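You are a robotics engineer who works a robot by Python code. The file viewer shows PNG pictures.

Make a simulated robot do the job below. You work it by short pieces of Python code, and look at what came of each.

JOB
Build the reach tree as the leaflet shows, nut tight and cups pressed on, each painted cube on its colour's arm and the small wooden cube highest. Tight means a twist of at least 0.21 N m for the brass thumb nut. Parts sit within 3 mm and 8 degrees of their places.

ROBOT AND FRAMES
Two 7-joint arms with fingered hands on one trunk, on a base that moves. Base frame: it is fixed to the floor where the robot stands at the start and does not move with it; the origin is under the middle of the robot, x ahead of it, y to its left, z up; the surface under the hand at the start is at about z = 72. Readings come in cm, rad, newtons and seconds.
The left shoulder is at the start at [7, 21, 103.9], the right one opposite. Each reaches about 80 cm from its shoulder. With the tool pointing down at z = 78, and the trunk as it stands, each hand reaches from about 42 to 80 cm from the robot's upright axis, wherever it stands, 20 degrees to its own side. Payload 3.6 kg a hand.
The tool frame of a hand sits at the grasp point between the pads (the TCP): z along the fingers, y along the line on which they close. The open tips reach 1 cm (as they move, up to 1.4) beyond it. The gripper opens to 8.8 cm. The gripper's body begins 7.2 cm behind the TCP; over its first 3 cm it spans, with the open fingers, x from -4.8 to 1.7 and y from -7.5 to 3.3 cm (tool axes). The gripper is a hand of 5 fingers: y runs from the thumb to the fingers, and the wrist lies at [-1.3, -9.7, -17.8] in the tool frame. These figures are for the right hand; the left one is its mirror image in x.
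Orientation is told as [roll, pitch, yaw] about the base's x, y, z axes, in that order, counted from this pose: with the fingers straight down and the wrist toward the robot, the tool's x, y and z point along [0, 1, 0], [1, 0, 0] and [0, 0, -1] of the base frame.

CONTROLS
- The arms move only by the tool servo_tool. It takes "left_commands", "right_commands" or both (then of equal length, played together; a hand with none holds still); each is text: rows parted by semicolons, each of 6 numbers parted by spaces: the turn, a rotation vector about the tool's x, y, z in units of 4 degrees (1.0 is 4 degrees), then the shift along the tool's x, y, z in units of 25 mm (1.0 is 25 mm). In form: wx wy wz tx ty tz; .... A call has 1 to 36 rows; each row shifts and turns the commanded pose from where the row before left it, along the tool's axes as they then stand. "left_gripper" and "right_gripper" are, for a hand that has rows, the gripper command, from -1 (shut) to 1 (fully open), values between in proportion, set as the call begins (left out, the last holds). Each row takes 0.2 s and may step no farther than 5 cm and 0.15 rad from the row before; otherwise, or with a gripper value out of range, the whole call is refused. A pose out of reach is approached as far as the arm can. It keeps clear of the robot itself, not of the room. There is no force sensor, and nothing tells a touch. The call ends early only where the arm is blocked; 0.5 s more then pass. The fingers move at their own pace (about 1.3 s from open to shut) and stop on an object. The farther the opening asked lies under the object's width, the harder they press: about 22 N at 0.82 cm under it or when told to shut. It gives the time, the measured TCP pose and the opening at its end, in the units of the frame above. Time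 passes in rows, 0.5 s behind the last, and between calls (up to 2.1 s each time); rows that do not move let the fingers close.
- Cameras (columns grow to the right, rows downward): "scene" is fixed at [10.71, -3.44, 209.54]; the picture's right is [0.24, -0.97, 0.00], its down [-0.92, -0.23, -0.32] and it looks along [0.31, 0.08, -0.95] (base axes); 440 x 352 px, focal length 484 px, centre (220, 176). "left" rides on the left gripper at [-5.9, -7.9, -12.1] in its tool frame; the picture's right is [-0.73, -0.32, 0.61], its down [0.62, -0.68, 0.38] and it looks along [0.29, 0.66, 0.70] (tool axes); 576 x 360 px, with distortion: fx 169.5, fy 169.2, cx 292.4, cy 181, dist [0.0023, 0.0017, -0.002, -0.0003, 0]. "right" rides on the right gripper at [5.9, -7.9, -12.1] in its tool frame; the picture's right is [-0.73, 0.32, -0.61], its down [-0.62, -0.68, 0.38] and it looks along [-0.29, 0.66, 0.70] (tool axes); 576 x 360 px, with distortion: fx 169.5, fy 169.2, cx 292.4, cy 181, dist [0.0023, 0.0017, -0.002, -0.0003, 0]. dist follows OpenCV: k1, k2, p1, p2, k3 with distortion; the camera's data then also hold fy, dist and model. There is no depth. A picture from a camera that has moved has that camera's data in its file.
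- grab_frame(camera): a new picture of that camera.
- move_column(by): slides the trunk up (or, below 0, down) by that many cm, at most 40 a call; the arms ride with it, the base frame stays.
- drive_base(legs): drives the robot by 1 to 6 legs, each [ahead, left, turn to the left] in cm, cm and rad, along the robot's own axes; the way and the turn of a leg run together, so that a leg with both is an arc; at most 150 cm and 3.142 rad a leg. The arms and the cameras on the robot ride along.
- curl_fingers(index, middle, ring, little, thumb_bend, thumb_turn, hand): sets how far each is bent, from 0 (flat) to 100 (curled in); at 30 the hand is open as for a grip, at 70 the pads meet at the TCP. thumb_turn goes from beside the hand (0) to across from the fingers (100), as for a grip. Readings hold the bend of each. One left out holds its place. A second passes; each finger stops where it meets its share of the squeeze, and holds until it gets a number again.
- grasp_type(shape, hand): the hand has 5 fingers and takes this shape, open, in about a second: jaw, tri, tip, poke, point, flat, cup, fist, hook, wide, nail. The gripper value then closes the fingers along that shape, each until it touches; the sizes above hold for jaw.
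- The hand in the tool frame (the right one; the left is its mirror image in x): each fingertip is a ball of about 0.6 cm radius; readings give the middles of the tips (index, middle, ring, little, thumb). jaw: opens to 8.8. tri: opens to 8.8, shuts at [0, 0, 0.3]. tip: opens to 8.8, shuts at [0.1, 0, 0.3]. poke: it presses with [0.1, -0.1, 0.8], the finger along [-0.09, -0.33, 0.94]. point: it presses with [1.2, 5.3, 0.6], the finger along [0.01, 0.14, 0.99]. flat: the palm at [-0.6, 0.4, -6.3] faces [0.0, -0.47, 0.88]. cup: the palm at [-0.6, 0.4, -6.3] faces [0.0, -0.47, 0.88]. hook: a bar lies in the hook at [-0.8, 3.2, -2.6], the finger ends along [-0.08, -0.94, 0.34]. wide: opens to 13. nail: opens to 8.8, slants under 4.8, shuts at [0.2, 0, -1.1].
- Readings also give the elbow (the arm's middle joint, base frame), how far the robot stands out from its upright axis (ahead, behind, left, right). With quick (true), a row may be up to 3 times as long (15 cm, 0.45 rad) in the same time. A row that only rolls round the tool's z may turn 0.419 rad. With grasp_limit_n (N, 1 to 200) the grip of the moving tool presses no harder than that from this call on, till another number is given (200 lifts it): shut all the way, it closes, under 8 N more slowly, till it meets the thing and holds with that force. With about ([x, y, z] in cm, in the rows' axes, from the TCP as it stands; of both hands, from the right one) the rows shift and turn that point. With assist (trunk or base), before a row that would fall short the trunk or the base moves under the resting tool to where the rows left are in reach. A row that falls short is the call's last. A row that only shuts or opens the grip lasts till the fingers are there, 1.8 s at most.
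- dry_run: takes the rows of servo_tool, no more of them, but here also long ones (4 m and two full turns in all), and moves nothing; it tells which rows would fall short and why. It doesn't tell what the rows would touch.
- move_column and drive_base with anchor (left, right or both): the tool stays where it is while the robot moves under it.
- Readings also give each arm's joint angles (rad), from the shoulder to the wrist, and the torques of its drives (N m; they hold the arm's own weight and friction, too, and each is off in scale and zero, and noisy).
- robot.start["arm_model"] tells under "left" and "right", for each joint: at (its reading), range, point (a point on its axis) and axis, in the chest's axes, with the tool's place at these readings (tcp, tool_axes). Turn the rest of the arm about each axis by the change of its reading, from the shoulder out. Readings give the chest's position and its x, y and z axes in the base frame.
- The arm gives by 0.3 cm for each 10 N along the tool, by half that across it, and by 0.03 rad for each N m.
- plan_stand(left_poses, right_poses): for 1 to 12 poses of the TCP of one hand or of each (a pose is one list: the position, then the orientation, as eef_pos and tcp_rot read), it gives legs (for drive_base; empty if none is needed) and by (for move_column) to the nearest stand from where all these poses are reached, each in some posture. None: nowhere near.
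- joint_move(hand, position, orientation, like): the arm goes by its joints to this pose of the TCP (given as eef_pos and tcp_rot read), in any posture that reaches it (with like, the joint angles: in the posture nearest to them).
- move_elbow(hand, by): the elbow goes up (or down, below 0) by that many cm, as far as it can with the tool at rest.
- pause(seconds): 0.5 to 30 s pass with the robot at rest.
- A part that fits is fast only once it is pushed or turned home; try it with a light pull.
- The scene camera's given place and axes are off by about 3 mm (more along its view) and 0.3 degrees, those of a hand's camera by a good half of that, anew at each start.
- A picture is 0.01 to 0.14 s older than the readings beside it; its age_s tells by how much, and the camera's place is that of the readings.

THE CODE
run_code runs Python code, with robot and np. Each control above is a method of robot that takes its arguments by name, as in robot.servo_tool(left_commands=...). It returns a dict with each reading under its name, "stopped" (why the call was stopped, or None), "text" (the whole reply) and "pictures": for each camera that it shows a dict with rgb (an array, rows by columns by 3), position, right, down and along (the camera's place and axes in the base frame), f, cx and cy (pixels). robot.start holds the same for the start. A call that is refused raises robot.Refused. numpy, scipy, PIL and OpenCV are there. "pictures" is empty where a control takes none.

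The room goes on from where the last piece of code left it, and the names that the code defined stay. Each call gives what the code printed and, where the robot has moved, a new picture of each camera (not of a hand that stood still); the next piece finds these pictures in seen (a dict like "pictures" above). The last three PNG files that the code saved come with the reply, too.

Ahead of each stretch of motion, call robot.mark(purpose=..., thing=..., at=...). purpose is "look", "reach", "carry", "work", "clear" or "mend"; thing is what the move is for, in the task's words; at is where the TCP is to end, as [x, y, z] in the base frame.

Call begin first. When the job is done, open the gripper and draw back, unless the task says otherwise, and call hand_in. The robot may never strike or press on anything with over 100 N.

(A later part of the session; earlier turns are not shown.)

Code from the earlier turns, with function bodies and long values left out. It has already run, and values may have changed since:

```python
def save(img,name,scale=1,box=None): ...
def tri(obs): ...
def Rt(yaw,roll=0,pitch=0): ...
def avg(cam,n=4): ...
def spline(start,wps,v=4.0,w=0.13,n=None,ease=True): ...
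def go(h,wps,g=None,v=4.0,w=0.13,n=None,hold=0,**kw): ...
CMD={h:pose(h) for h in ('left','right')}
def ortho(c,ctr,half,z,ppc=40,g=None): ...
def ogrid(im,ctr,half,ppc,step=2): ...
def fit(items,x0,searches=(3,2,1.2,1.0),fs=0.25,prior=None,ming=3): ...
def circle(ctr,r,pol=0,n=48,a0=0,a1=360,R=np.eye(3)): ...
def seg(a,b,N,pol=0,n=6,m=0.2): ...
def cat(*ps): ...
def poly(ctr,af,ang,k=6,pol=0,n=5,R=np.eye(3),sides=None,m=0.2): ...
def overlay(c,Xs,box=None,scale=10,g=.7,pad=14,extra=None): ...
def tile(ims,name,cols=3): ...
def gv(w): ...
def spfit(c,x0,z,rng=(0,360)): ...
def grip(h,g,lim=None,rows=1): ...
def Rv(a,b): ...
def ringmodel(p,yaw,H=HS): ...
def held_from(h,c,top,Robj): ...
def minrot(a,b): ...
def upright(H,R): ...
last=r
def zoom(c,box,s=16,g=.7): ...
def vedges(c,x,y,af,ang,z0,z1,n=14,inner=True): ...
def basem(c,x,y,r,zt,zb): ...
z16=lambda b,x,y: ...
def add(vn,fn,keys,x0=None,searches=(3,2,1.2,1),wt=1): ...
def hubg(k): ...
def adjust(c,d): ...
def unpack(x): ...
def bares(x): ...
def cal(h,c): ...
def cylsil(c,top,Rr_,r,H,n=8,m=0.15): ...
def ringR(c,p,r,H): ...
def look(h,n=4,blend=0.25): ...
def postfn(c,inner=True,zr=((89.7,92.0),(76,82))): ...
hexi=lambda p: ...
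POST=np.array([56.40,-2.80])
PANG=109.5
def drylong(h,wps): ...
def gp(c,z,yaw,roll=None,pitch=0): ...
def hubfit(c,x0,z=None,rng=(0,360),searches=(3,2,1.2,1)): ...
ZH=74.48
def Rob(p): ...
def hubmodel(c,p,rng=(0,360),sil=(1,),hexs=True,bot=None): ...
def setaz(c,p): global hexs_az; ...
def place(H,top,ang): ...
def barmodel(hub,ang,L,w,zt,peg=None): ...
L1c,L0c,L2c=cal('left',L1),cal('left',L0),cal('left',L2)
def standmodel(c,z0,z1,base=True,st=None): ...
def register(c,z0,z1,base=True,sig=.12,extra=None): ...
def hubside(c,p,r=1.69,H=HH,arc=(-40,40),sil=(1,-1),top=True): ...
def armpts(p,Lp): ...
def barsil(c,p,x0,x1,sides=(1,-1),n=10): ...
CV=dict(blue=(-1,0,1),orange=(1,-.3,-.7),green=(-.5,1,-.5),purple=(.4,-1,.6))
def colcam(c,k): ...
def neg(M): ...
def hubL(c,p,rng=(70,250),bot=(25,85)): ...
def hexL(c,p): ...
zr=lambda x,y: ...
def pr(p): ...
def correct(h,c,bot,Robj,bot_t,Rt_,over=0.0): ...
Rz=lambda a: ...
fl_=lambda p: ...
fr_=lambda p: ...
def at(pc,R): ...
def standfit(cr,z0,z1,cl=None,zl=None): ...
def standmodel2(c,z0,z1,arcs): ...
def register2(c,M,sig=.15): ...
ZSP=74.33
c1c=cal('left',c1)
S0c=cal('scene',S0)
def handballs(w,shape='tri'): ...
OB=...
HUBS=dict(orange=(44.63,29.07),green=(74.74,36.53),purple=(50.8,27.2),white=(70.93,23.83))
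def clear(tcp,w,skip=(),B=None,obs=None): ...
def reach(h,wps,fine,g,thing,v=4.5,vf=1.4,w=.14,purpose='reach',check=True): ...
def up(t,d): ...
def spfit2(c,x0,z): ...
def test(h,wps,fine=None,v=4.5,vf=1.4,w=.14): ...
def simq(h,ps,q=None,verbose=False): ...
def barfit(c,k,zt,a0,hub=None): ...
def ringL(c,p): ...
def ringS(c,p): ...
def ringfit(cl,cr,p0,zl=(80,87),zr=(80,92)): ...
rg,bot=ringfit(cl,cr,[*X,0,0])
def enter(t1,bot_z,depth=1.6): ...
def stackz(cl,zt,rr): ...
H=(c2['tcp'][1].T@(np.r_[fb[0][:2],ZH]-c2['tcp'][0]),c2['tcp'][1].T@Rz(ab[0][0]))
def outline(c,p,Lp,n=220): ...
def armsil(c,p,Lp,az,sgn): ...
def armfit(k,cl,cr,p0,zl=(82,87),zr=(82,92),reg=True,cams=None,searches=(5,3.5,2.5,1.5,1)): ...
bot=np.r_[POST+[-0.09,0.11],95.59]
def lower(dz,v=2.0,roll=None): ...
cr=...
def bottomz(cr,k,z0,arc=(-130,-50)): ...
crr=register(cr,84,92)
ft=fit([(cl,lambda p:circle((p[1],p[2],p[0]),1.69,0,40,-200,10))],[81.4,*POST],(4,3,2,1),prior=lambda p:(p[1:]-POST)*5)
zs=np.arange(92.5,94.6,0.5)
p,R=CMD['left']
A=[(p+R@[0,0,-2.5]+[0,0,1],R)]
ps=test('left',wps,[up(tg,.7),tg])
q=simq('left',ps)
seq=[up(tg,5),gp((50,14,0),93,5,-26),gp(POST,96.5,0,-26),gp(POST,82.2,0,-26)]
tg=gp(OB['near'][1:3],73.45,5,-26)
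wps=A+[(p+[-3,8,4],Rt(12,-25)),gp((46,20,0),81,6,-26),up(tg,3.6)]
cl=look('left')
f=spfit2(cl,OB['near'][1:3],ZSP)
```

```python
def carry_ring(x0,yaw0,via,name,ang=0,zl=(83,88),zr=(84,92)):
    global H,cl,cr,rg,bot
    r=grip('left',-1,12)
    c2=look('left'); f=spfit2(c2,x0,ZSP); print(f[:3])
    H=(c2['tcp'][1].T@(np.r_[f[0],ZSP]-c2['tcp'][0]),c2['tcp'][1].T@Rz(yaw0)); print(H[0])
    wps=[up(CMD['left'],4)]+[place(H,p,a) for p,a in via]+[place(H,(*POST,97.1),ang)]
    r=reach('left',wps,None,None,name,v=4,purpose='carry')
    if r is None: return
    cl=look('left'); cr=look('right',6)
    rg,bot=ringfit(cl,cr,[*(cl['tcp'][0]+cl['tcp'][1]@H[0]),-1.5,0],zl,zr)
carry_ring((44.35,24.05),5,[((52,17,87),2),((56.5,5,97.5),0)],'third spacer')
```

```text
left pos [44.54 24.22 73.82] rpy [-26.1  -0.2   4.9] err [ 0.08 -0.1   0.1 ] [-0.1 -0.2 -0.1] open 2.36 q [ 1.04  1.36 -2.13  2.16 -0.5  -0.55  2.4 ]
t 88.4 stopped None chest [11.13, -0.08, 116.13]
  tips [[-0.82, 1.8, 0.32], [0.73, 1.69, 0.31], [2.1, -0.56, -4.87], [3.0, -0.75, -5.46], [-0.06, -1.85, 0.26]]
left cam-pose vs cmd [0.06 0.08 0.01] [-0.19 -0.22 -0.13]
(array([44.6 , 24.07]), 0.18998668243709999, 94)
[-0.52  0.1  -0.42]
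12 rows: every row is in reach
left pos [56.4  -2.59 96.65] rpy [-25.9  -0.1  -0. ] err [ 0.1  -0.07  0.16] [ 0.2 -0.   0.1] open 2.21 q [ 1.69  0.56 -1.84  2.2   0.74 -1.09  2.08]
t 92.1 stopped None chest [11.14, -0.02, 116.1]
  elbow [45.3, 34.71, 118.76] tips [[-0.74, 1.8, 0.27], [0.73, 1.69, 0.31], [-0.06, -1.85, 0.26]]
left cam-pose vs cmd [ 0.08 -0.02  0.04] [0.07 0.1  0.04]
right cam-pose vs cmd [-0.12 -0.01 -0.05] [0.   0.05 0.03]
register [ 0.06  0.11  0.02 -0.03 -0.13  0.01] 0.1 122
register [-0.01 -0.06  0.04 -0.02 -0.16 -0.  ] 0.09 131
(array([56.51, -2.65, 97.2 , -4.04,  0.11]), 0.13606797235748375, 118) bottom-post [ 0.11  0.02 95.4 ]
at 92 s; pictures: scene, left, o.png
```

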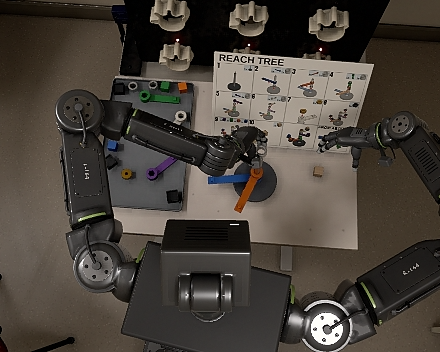

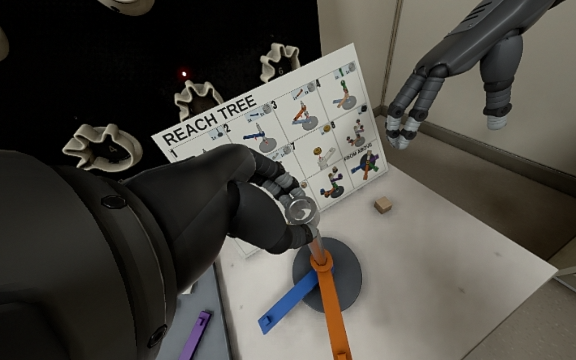

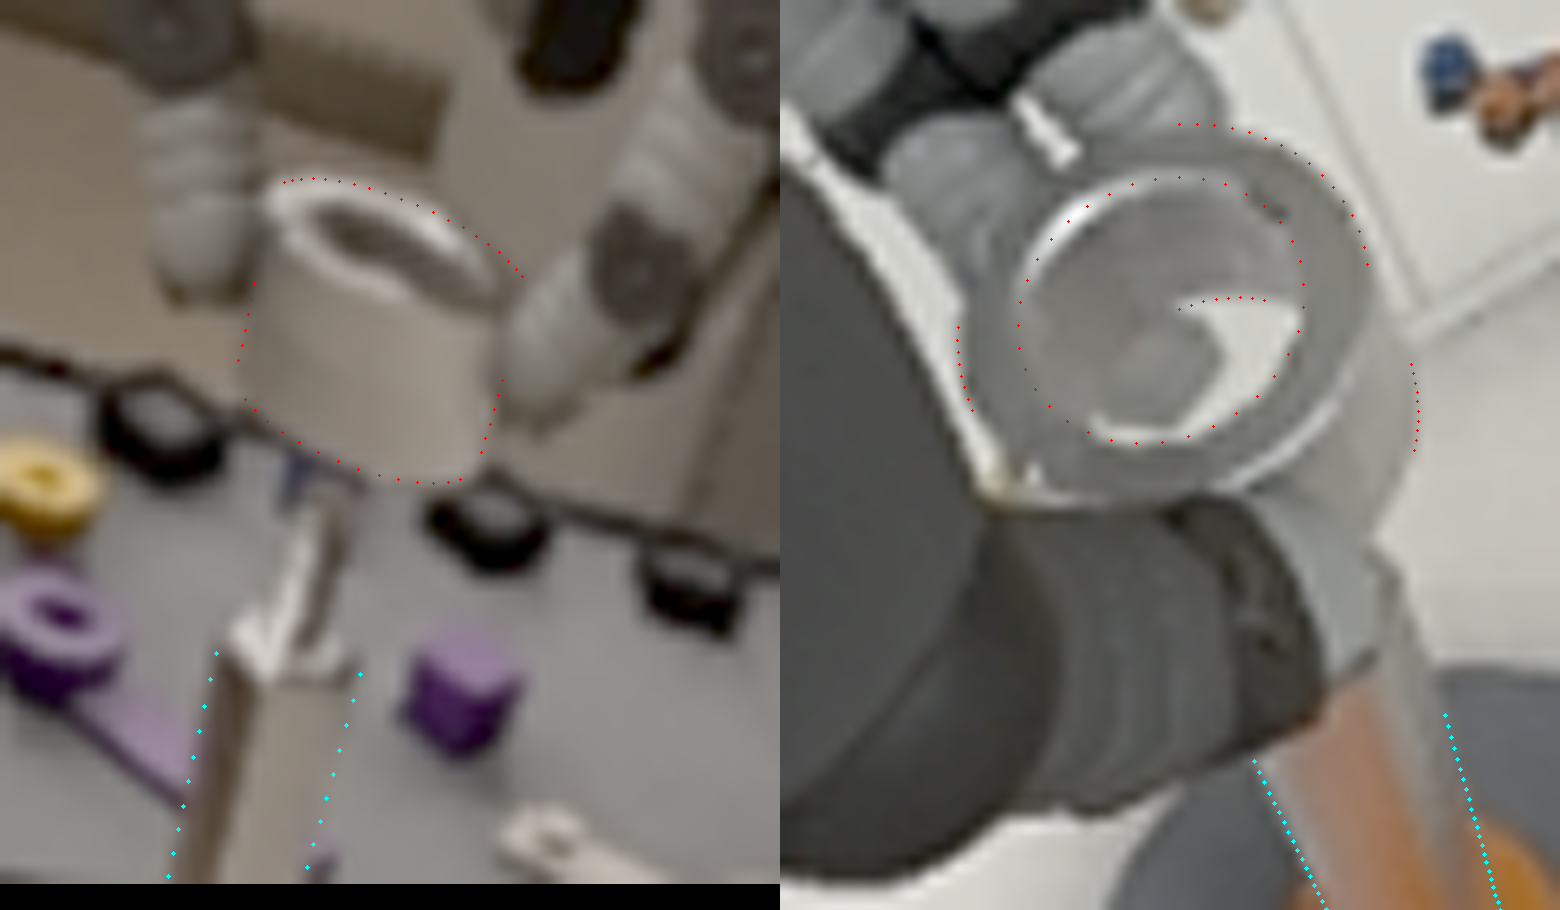

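```python
def ring_down(zbot,name):
    global cl,cr
    t1=correct('left',cl,bot,Rv(*rg[3:5]),np.r_[POST,95.0],Rv(*(rg[3:5]*.55)))
    w0=last['left_opening']; r=enter(t1,95.0)
    ez=r['left_eef_pos'][2]-CMD['left'][0][2]; ok=ez<0.36 and abs(r['left_opening']-w0)<0.3
    c=avg('right',2); im0=zoom(c,(235,70,305,140),9,.55)
    print('entered',ok,ez)
    if not ok: save(im0,'o.png'); return
    if 90.87-zbot>0.3: r=lower(90.87-zbot+0.05,v=2.0,roll=-25)
    robot.mark(purpose='clear',thing=name,at=list(CMD['left'][0]))
    r=grip('left',gv(4.5))
    cl=look('left'); cr=look('right',6)
    tile([im0,zoom(cr,(205,80,305,190),7,.55),zoom(cl,(255,165,355,265),7,.5)],'o.png',3)
ring_down(81.3,'third spacer')
```

```text
left pos [56.26 -2.75 92.03] rpy [-24.4  -0.1   0.1] err [ 0.07 -0.17  0.06] [-0.1  0.   0.1] open 2.22 q [ 1.63  0.52 -1.91  2.17  0.64 -1.09  2.12]
t 94.2 stopped None chest [11.19, -0.07, 115.67]
  tips [[-0.67, 1.77, 0.35], [0.73, 1.69, 0.31], [-0.06, -1.85, 0.26]] [11.44, -0.33, 6.47, 0.13, -0.61, 0.0, 0.04]
entered True 0.06364059212614848
left pos [56.28 -2.62 82.65] rpy [-25.   -0.6   0. ] err [ 0.09 -0.04  0.31] [ 0.  -0.4  0.1] open 2.31 q [ 1.4   0.48 -1.99  2.03  0.35 -1.01  2.19]
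t 96.4 stopped None chest [11.16, -0.06, 115.67]
  tips [[-0.68, 1.67, 0.28], [0.73, 1.69, 0.31], [-0.11, -1.83, 0.22]] [9.44, 0.55, 3.81, 0.06, 0.13, -0.15, -0.13] [45.67, 32.98, 109.66]
left pos [56.36 -2.62 82.35] rpy [-24.8  -0.3   0.1] err [ 0.17 -0.04  0.01] [ 0.2 -0.1  0.1] open 4.43 q [ 1.4   0.48 -1.99  2.03  0.35 -1.01  2.19]
t 97.9 stopped None chest [11.22, 0.06, 115.57]
  tips [[-0.87, 2.84, 0.34], [0.73, 2.84, 0.38], [2.1, -0.58, -4.66], [3.14, -0.66, -5.36], [-0.03, -2.85, 0.18]]
left cam-pose vs cmd [0.14 0.04 0.18] [ 0.04 -0.09  0.05]
right cam-pose vs cmd [-0.12 -0.02 -0.05] [0.01 0.04 0.02]
at 98 s; pictures: scene, left
```

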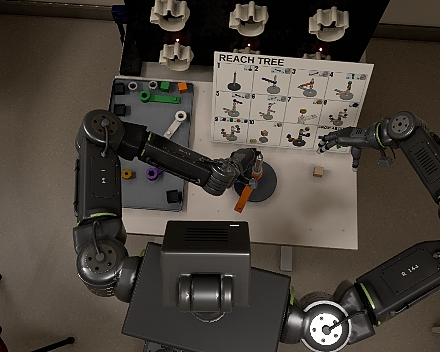

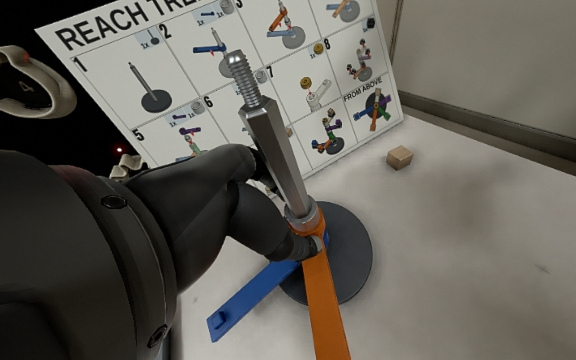

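```python
OB.pop('near',None)
for y in range(0,100,10): print(y,clear(gp(HUBS['green'],73.55,y,-25),4.2,['green']),clear(gp(HUBS['green'],73.55,y,-25),2.95,['green']),clear(gp(HUBS['green'],73.66,y,-25),4.2,['green','greenbar']))
p,R=CMD['left']; A=[(p+R@[0,0,-2.5]+[0,0,1],R)]
for y0 in (20,30):
    tg=gp(HUBS['green'],73.55,y0,-25)
    wps=A+[(p+[-1,8,3],Rt(6,-25)),gp((66,28,0),83,y0-5,-25),up(tg,3.6)]
    ps=test('left',wps,[up(tg,.7),tg]); q=simq('left',ps)
    seq=[up(tg,5),gp((62,22,0),91,y0-25,-25),gp((56,6,0),97,y0-45,-25),gp(POST,96.5,y0-50.5,-25),gp(POST,84,y0-50.5,-25)]
    drylong('left',wps+[tg]+seq); simq('left',spline(tg,seq),q)
```

```text
0 (-0.22, 'far1', 6) (-0.09, 'far2', 16) (-0.22, 'far1', 6)
10 (-0.03, 'far2', 16) (-0.03, 'far2', 16) (-0.02, 'far1', 6)
20 (0.24, 'far2', 16) (0.24, 'far2', 16) (0.31, 'far2', 16)
30 (-0.17, 'far2', 12) (0.15, 'far2', 12) (-0.15, 'far2', 12)
40 (-0.44, 'far2', 12) (0.04, 'far2', 12) (-0.4, 'far2', 12)
50 (-0.38, 'far2', 12) (0.13, 'greenbar', 0) (-0.35, 'far2', 12)
60 (-0.03, 'far2', 12) (-0.01, 'greenbar', 0) (-0.01, 'far2', 12)
70 (-0.0, 'greenbar', 0) (-0.08, 'greenbar', 0) (0.21, 'far2', 7)
80 (-0.08, 'greenbar', 0) (-0.08, 'greenbar', 0) (0.38, 'far2', 7)
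90 (-0.08, 'greenbar', 0) (-0.08, 'greenbar', 0) (0.61, 'far2', 6)
15 every row is in reach
q [ 1.41  0.72 -2.43  0.96  0.69  0.09  2.02] e 0.0 elbow [ 41.65  39.79 109.69] maxstep 0.29 min|q6| 0.03 min elbow z 110
every row is in reach
q [ 1.59  0.52 -2.13  1.89  0.72 -0.41  1.58] e 0.0 elbow [ 45.92  33.95 114.78] maxstep 1.20 min|q6| 0.02 min elbow z 112
15 every row is in reach
q [ 1.33  0.8  -2.16  1.07  0.7  -0.18  1.94] e 0.0 elbow [ 40.03  41.34 108.63] maxstep 0.23 min|q6| 0.18 min elbow z 109
every row is in reach
q [ 1.58  0.51 -2.11  1.96  0.52 -0.58  1.9 ] e 0.0 elbow [ 45.96  33.82 114.35] maxstep 0.18 min|q6| 0.21 min elbow z 110
at 98 s; pictures: scene
```

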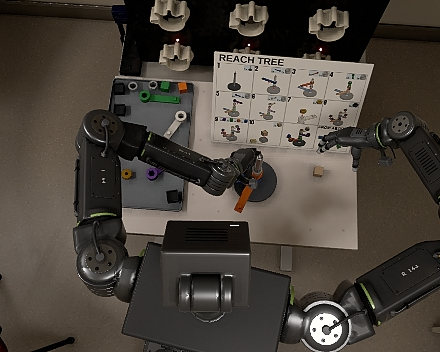

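```python
y0=78; tg=gp(HUBS['green'],73.69,y0,-25); print(clear(tg,4.1,['green','greenbar']))
wps=A+[(p+[-0.5,8,3],Rt(14,-25)),gp((67,28,0),83,55,-25),up(tg,3.6)]
ps=test('left',wps,[up(tg,.7),tg]); q=simq('left',ps)
seq=[up(tg,5),gp((65,22,0),91,y0-25,-25),gp((58,6,0),97,y0-48,-25),gp(POST,96.5,y0-50.5,-25),gp(POST,84,y0-50.5,-25)]
r=drylong('left',wps+[tg]+seq); simq('left',spline(tg,seq),q)
if 'every row' in r['text']:
    r=reach('left',wps,[up(tg,.9)],gv(4.1),'green arm')
    cl=look('left')
    fb=hubfit(cl,(*HUBS['green'],-80)); print(fb[:3])
    save(overlay(cl,cat(circle((*fb[0][:2],ZH),1.69),poly((*fb[0][:2],ZH),1.67,fb[0][2]))[0],scale=8,pad=40),'o.png')
```

```text
(0.38, 'far2', 7)
16 every row is in reach
q [ 1.23  0.67 -1.91  1.13  0.63 -1.01  2.55] e 0.0 elbow [ 41.9   38.   106.26] maxstep 0.22 min|q6| 1.01 min elbow z 106
every row is in reach
q [ 1.64  0.19 -2.19  2.03  0.6  -1.34  2.83] e 0.0 elbow [ 48.61  24.3  116.24] maxstep 0.19 min|q6| 1.05 min elbow z 108
15 rows: every row is in reach
left pos [74.83 36.5  74.95] rpy [-25.3   0.2  77.8] err [ 0.2  -0.11  0.09] [-0.2 -0.2 -0.2] open 4.12 q [ 1.26  0.7  -1.91  1.18  0.63 -1.03  2.55]
t 102.2 stopped None chest [11.2, 0.03, 115.47]
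  elbow [41.24, 38.72, 106.77] tips [[-0.81, 2.66, 0.31], [0.77, 2.75, 0.36], [0.05, -2.7, 0.19]]
left cam-pose vs cmd [ 0.05 -0.    0.07] [-0.12 -0.29 -0.16]
(array([ 74.83,  36.63, -73.65,   1.67]), 0.24502378053376847, 59)
at 102 s; pictures: scene, left, o.png
```

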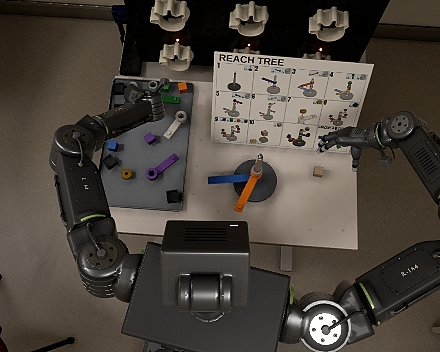

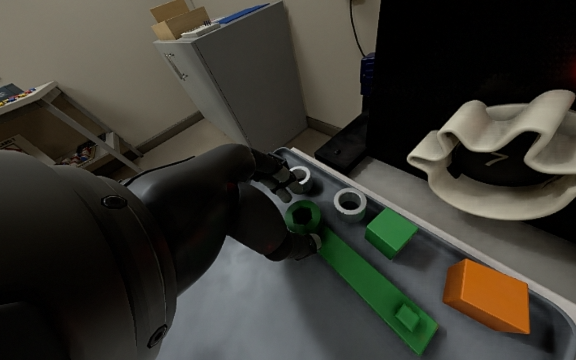

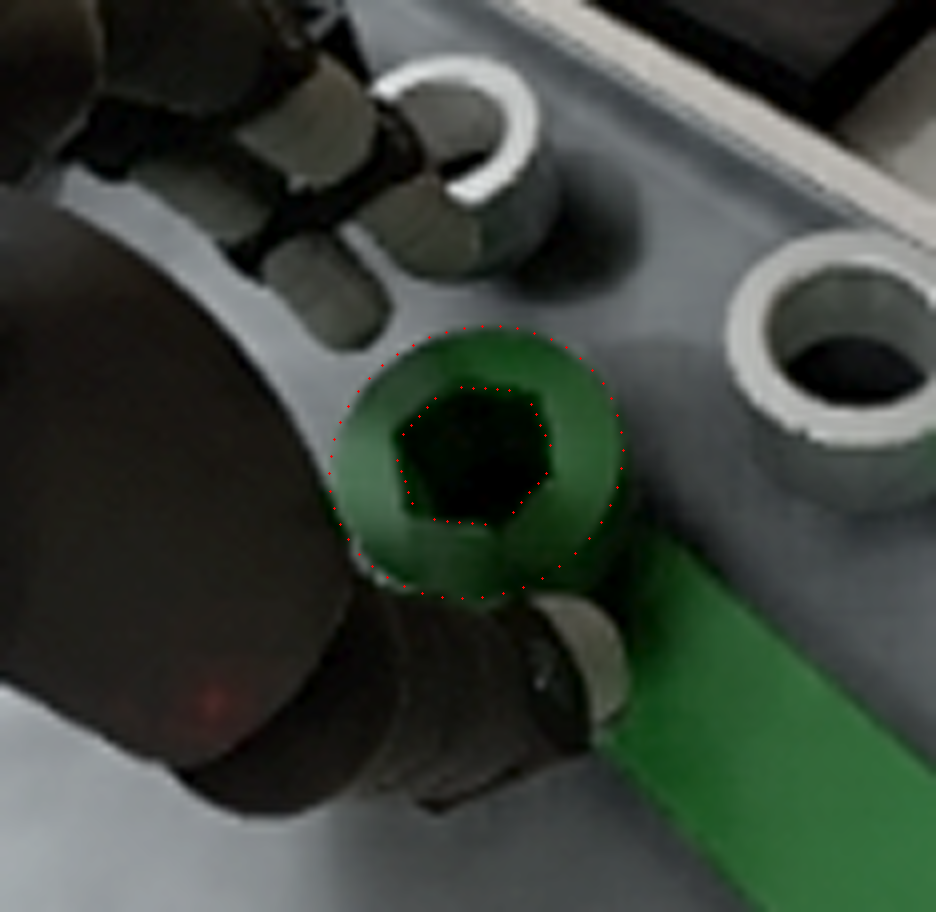

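```python
CG=cl
def barang(c,k,hub,a0,x0=4,x1=8,z=73.15):
    def fn(p):
        R=Rz(p[0]); d=R.T@(c['position']-np.r_[hub,z]); o=[]
        for s in (1,-1):
            zz=z-.6 if d[1]*s>1.06 else z
            o.append(seg(np.r_[hub,zz]+R@[x0,s*1.06,0],np.r_[hub,zz]+R@[x1,s*1.06,0],R@[0,s,0],-1,12,0))
        return cat(*o)
    return fit([(colcam(c,k) if k in CV else c,fn)],[a0],(4,3,2,1))[0][0]
print('bar',barang(cl,'green',fb[0][:2],-80))
tg=gp((74.82,36.6),73.67,y0,-25)
r=go('left',[tg],n=2)
r=grip('left',-1,16)
c2=look('left'); fb=hubfit(c2,(74.82,36.6,-80)); a_=barang(c2,'green',fb[0][:2],-80); print(fb[:3],a_)
H=(c2['tcp'][1].T@(np.r_[fb[0][:2],ZH]-c2['tcp'][0]),c2['tcp'][1].T@Rz(a_))
wps=[up(CMD['left'],6),place(H,(64,25,92),-105),place(H,(57.5,8,98),-127),place(H,(*POST,97.4),PANG+120)]
for w_ in wps: print((w_[0]+w_[1]@H[0]+(w_[1]@H[1])@[10.9,0,-1.7]))
```

```text
bar -81.09490826084897
left pos [74.84 36.4  74.15] rpy [-25.3   0.2  77.8] err [ 0.13 -0.28  0.21] [-0.2 -0.2 -0.2] open 4.12 q [ 1.24  0.68 -1.91  1.15  0.63 -1.01  2.55]
t 103.0 stopped None chest [11.18, 0.01, 115.48]
left pos [74.8  36.41 74.17] rpy [-25.3   0.3  77.8] err [ 0.09 -0.27  0.23] [-0.3 -0.2 -0.2] open 2.97 q [ 1.24  0.68 -1.91  1.15  0.63 -1.01  2.55]
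t 104.3 stopped None chest [11.06, -0.06, 115.53]
  tips [[-0.74, 2.36, 0.22], [0.66, 2.25, 0.28], [2.12, -0.6, -4.52], [3.03, -0.78, -5.19], [0.02, -2.02, 0.35]]
left cam-pose vs cmd [ 0.18 -0.07  0.21] [-0.29 -0.09 -0.19]
(array([ 75.13,  36.82, -76.76,   1.65]), 0.26813948572566826, 67) -79.9583889832792
[77.   26.11 78.7 ]
[61.18 14.47 90.3 ]
[50.94 -0.71 96.3 ]
[ 49.32 -11.09  95.7 ]
at 104 s; pictures: scene, left
```

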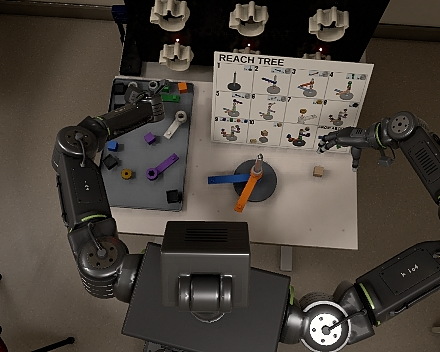

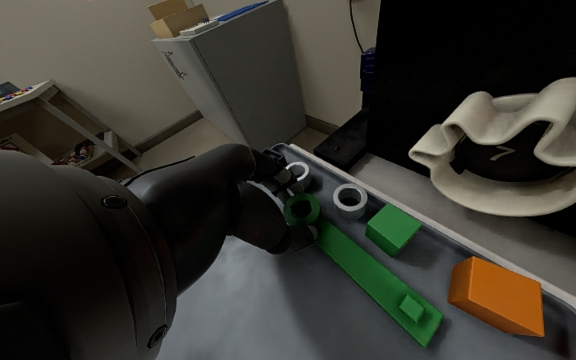

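```python
save(overlay(c2,cat(circle((*fb[0][:2],ZH),1.69),poly((*fb[0][:2],ZH),1.67,fb[0][2]))[0],scale=11,pad=25,g=.45),'o.png')
print(last['left_joint torques'],H[0])
```

```text
[12.03, 2.34, 4.16, -0.7, -0.26, -0.21, -0.04] [-0.51  0.24 -0.3 ]
at 104 s; pictures: o.png
```

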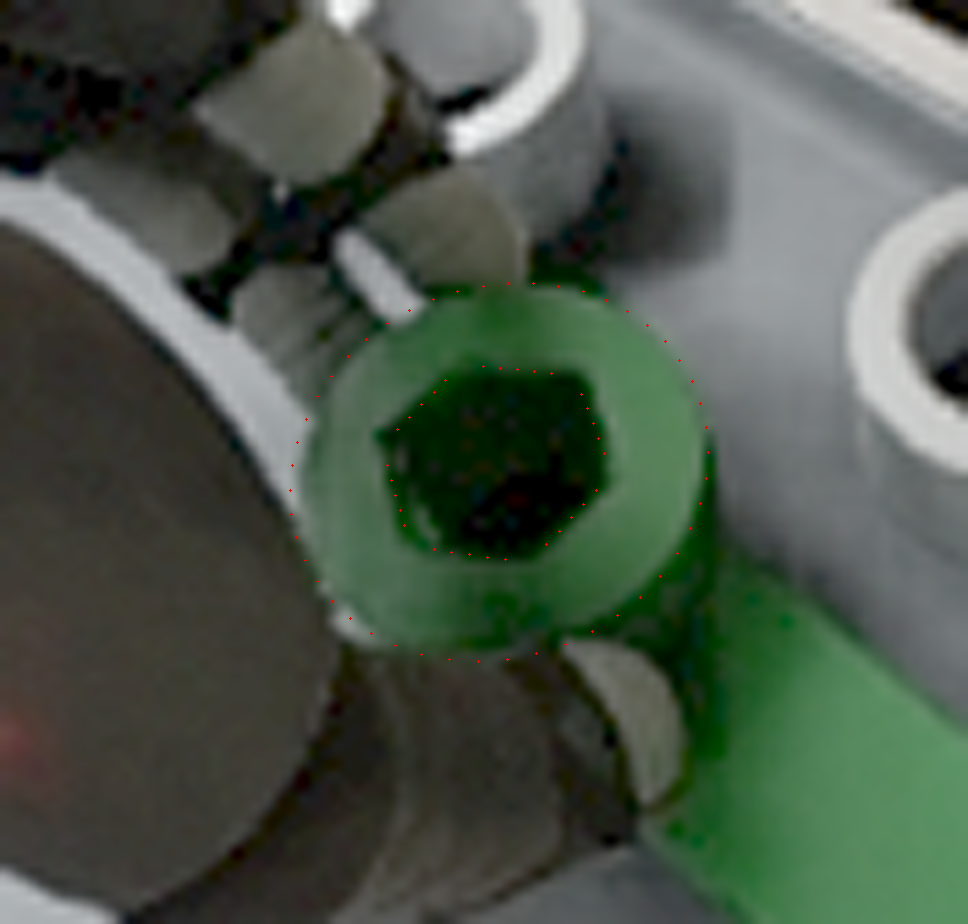

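```python
r=reach('left',wps,None,None,'green arm',v=3.8,purpose='carry')
cl=look('left'); cr=look('right',6)
p0=np.r_[cl['tcp'][0]+cl['tcp'][1]@H[0],0,0,PANG+120]
hp_,bot=armfit('green',cl,cr,p0,zl=(84.5,88),zr=(85,92))
```

```text
16 rows: every row is in reach
left pos [56.09 -2.72 97.03] rpy [-25.3   0.   27.4] err [ 0.06 -0.11  0.12] [-0.1 -0.2  0.1] open 2.69 q [ 2.04  0.22 -2.09  2.19  0.96 -1.28  2.77]
t 108.2 stopped None chest [11.09, -0.11, 115.56]
  elbow [45.29, 25.39, 128.27] tips [[-0.79, 2.24, 0.26], [0.77, 2.11, 0.26], [-0.07, -1.83, 0.18]]
left cam-pose vs cmd [ 0.06 -0.01  0.1 ] [-0.11 -0.2   0.16]
right cam-pose vs cmd [-0.12  0.01 -0.05] [ 0.01 -0.05  0.03]
register [ 0.07 -0.75 -0.06  1.26 -0.06 -0.01] 0.19 83
register [ 0.01 -0.02  0.   -0.03 -0.11 -0.  ] 0.1 129
(array([ 56.38,  -3.32,  97.59,  -2.37,   0.26, 232.05]), 0.18692223461102103, 132) bottom-post [-0.03 -0.6  95.64]
at 108 s; pictures: scene, left, o.png
```

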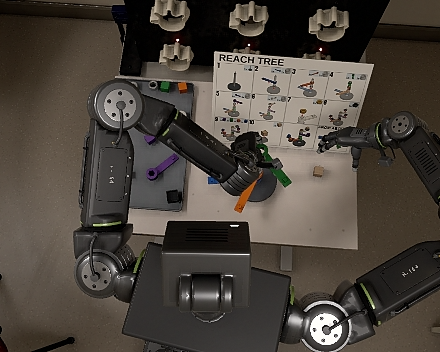

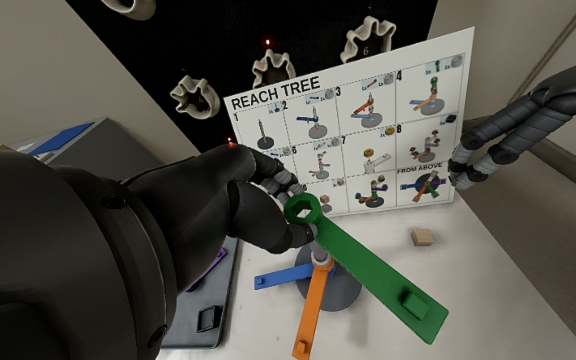

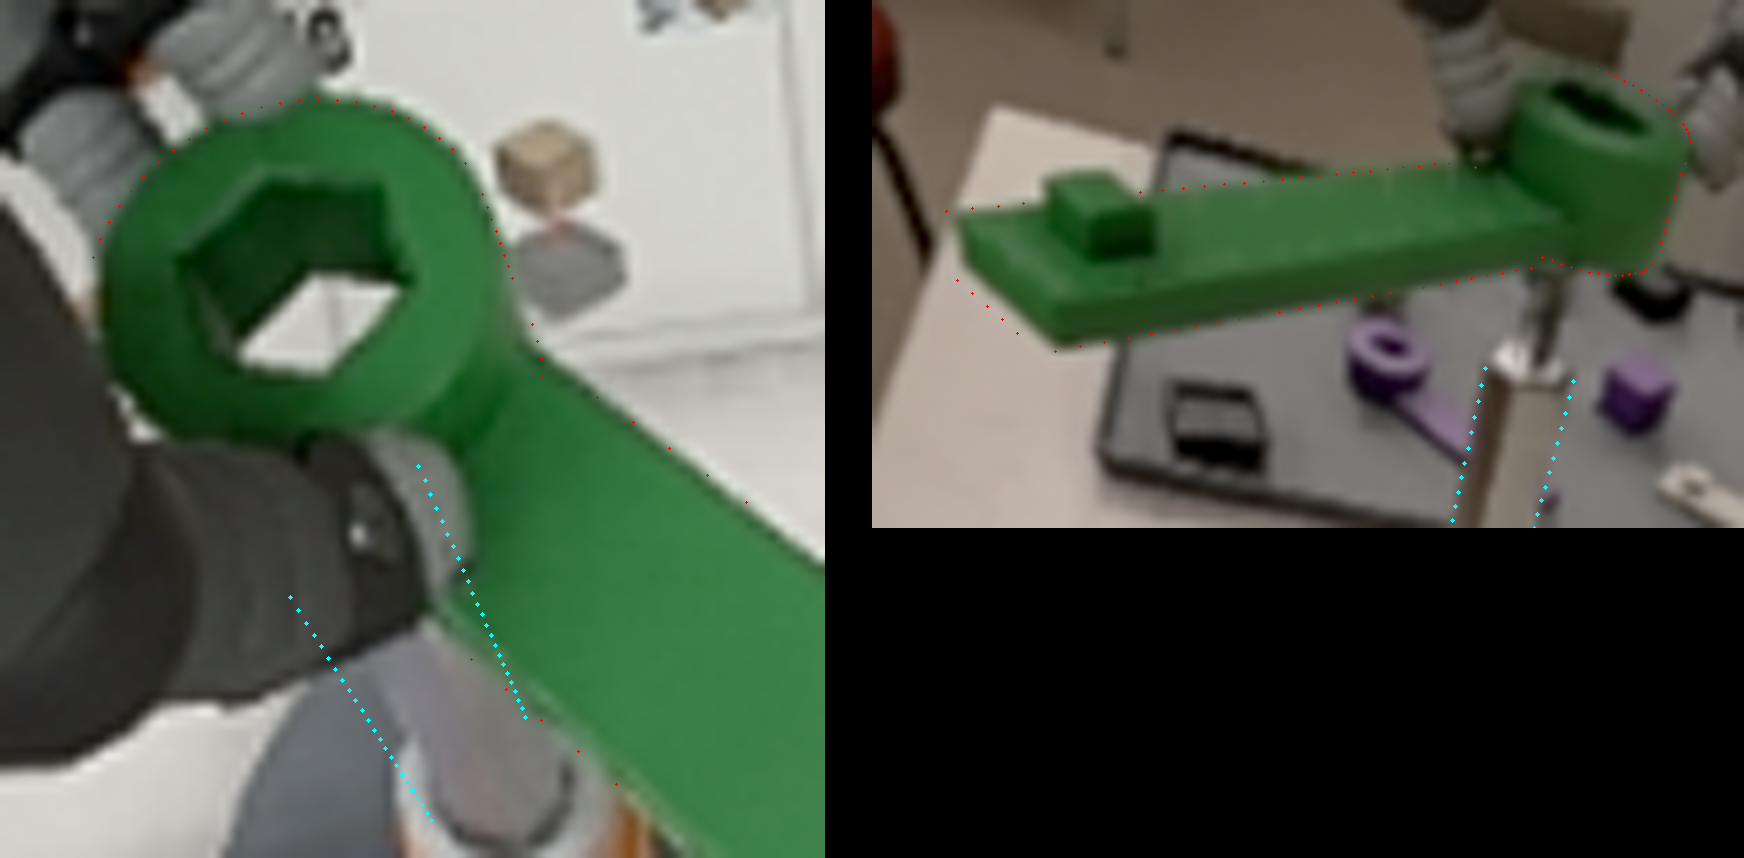

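```python
def shift(c,d):
    o=dict(c); o['position']=c['position']+np.array(d); return o
crr=register(cr,85,92); clr=shift(cl,(0.06,0.03,0))
hp_,bot=armfit('green',clr,crr,p0,reg=False)
save(overlay(clr,np.vstack([circle((*POST,83.15),1.41,0,30,60,300)[0],vedges(clr,*POST,1.6,PANG,83.2,87)[0],circle((*POST,73.7),6.49,0,60,60,300)[0]]),box=(290,230,370,315),scale=11),'o2.png')
```

```text
register [ 0.01 -0.02  0.   -0.03 -0.11 -0.  ] 0.1 129
(array([ 56.49,  -2.79,  97.38,  -2.17,  -0.22, 230.79]), 0.23495625850184695, 179) bottom-post [ 0.1  -0.07 95.43]
at 108 s; pictures: o.png, o2.png
```

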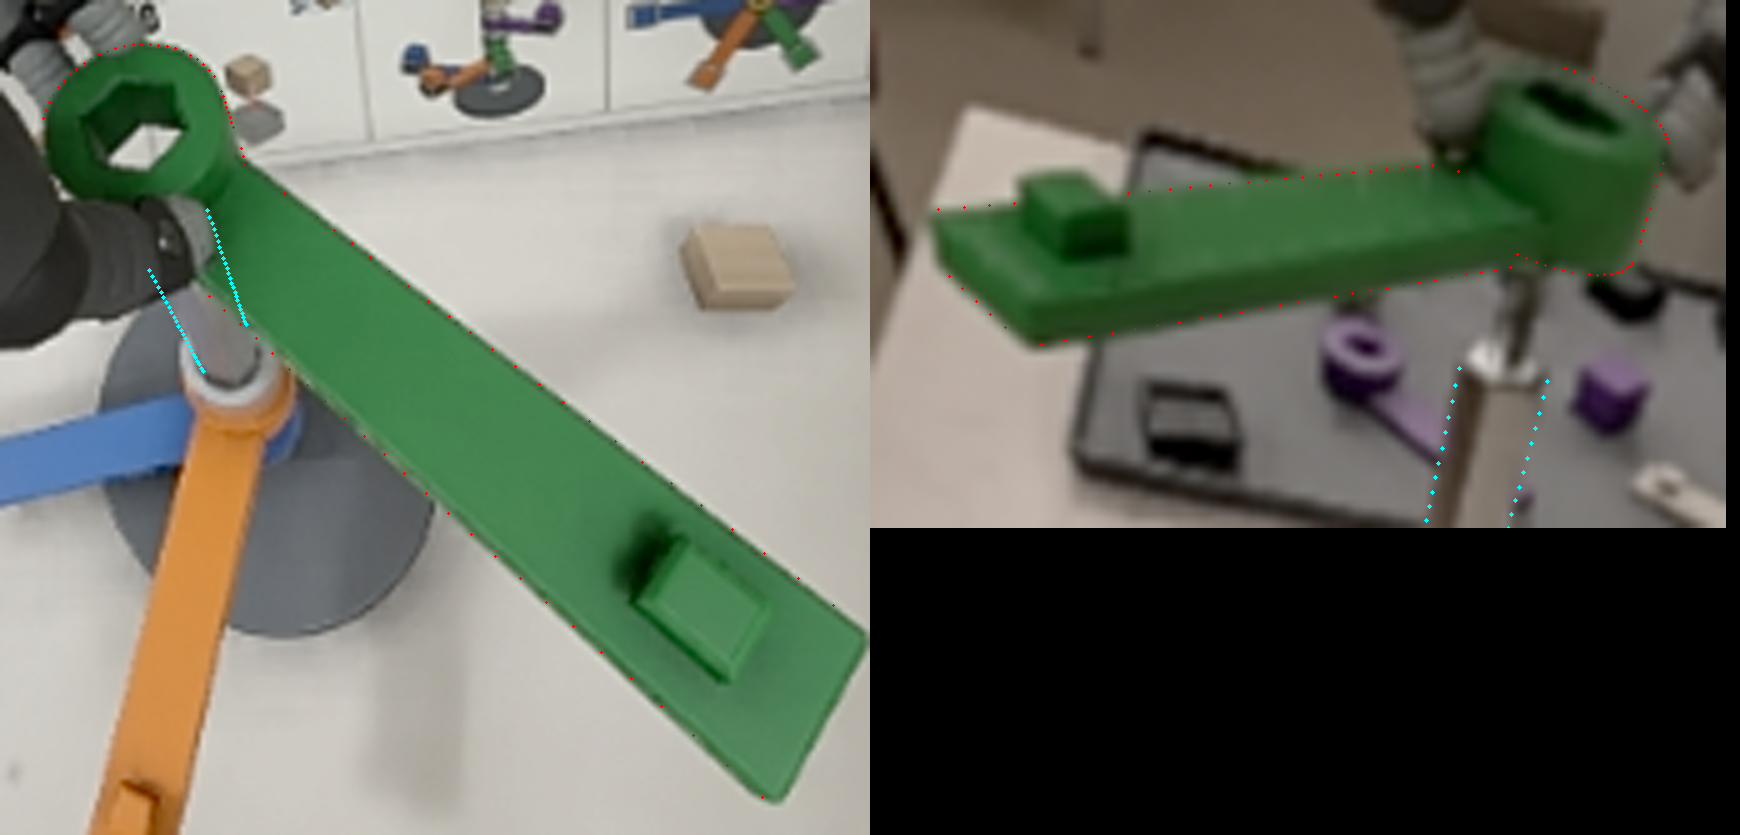

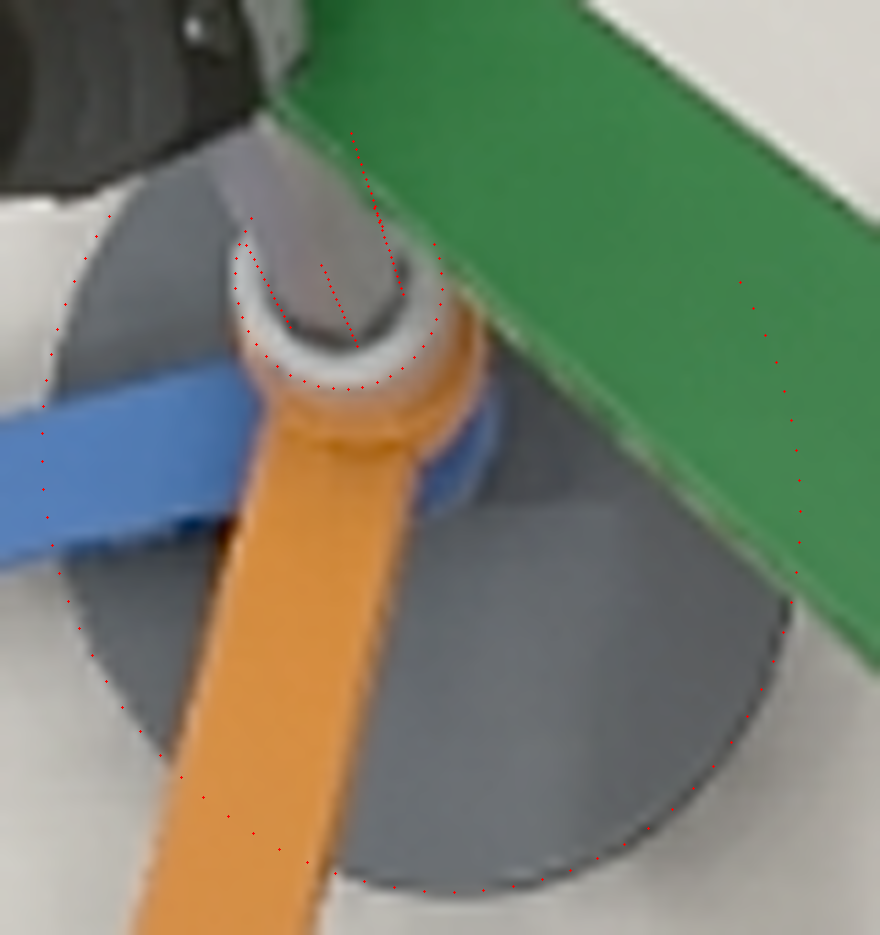

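```python
def arm_down(ang,zbot,name,keep=.5,roll=-24.8):
    global cl,cr
    t1=correct('left',cl,bot,Rob(hp_),np.r_[POST,95.05],Rv(*(hp_[3:5]*keep))@Rz(ang))
    w0=last['left_opening']; r=enter(t1,95.05,min(1.6,92.47-zbot))
    ez=r['left_eef_pos'][2]-CMD['left'][0][2]; ok=ez<0.36 and abs(r['left_opening']-w0)<0.3
    c=avg('right',2); im0=zoom(c,(235,70,305,140),9,.55)
    print('entered',ok,ez)
    if not ok: save(im0,'o.png'); return
    r=lower(90.87-zbot+0.05,v=1.8,roll=roll)
    if r is None: return
    robot.mark(purpose='clear',thing=name,at=list(CMD['left'][0]))
    r=grip('left',gv(4.5))
    cl=look('left'); cr=look('right',6)
    tile([im0,zoom(cr,(195,80,305,190),6,.55),zoom(cl,(255,165,355,265),6,.5)],'o.png',3)
arm_down(PANG+120,83.1,'green arm')
crr=register(cr,88,92); print([bottomz(crr,k,z,a) for k,z,a in (('blue',75.7,(-110,-40)),('orange',79.5,(-110,-40)),('green',83.3,(-85,-30)))])
```

```text
left pos [56.04 -2.7  92.49] rpy [-24.2  -0.1  26.1] err [ 0.1  -0.14  0.13] [-0.2  0.1 -0. ] open 2.69 q [ 1.94  0.18 -2.16  2.16  0.84 -1.27  2.81]
t 110.6 stopped None chest [11.18, -0.04, 115.66]
  tips [[-0.79, 2.24, 0.26], [0.77, 2.11, 0.26], [-0.02, -1.8, 0.17]] [11.82, 1.24, 5.1, -2.61, -0.72, -0.49, 0.04]
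entered True 0.12978362459260495
left pos [56.   -2.76 84.99] rpy [-24.6  -0.5  25.9] err [ 0.06 -0.2   0.45] [ 0.2 -0.1 -0.2] open 2.7 q [ 1.64  0.21 -2.16  2.06  0.58 -1.36  2.78]
t 112.5 stopped None chest [11.04, -0.13, 115.67]
  tips [[-0.79, 2.24, 0.26], [0.8, 2.02, 0.29], [-0.08, -1.88, 0.33]] [9.29, 1.01, 3.48, -1.28, -0.11, -0.17, -0.03] [48.33, 25.19, 116.36]
left pos [56.07 -2.57 84.67] rpy [-24.6  -0.4  25.9] err [ 0.13 -0.01  0.13] [ 0.2 -0.  -0.2] open 4.54 q [ 1.64  0.21 -2.17  2.06  0.58 -1.36  2.79]
t 115.2 stopped None chest [11.26, -0.09, 115.56]
  tips [[-0.81, 2.95, 0.37], [0.7, 2.86, 0.3], [2.11, -0.6, -4.57], [2.99, -0.71, -5.04], [-0.04, -2.92, 0.25]]
left cam-pose vs cmd [0.08 0.09 0.15] [ 0.13 -0.1  -0.15]
right cam-pose vs cmd [-0.06  0.   -0.17] [-0.01 -0.09  0.04]
register [ 0.1  -0.11  0.18 -0.03  0.18 -0.02] 0.13 127
[np.float64(75.87850196538277), np.float64(79.60469545400414), np.float64(83.4681176384979)]
at 115 s; pictures: scene, left, o.png
```

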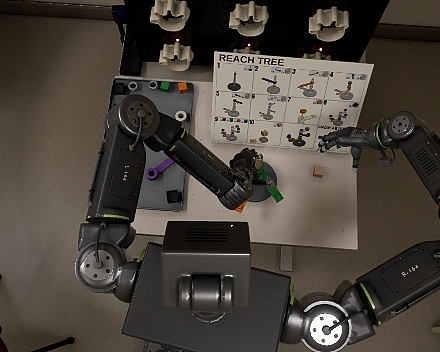

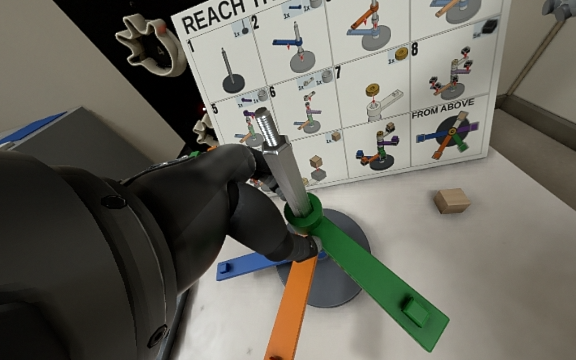

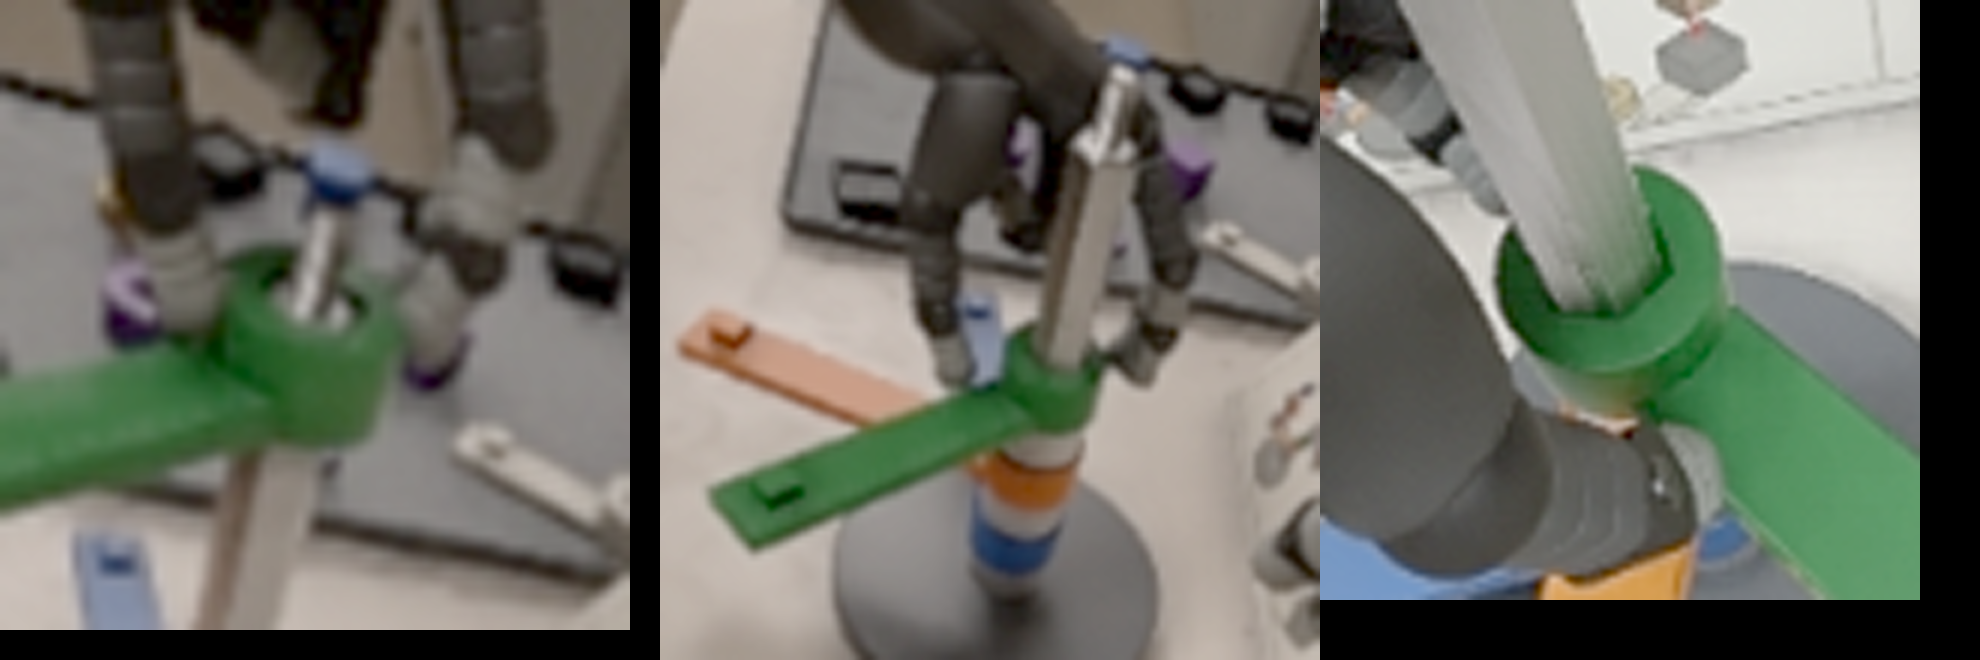

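```python
for k in ('green','greenbar','greenpeg'): OB.pop(k,None)
for k in ('far1','far2'): print(k,spfit2(CG,OB[k][1:3],ZSP)[:3])
ctr=(80,35);hf=(6,14)
ims=[ogrid(ortho(c,ctr,hf,73.1,45,.5),ctr,hf,45,1) for c in (CG,c1c,S0c)]
save(np.vstack(ims),'o.png')
print('knob',tri([(CG,(412,156)),(L2c,(200+570/6,100+240/6))]),tri([(CG,(500,160)),(L2c,(200+738/6,100+165/6))]),tri([(CG,(472,97)),(L2c,(200+612/6,100+50/6))]))
```

```text
far1 (array([79.1 , 35.21]), 0.16063958359713476, 94)
far2 (array([77.16, 41.12]), 0.15522070080672412, 80)
knob (array([87.99, 35.67, 73.43]), [array([-0.5, -1.6]), array([0.7, 0.6])]) (array([93.41, 30.58, 72.28]), [array([-0.4, -0.5]), array([0.2, 0.1])]) (array([90.49, 34.2 , 78.47]), [array([-1.3,  3.4]), array([-0.5, -1.4])])
at 115 s; pictures: o.png
```

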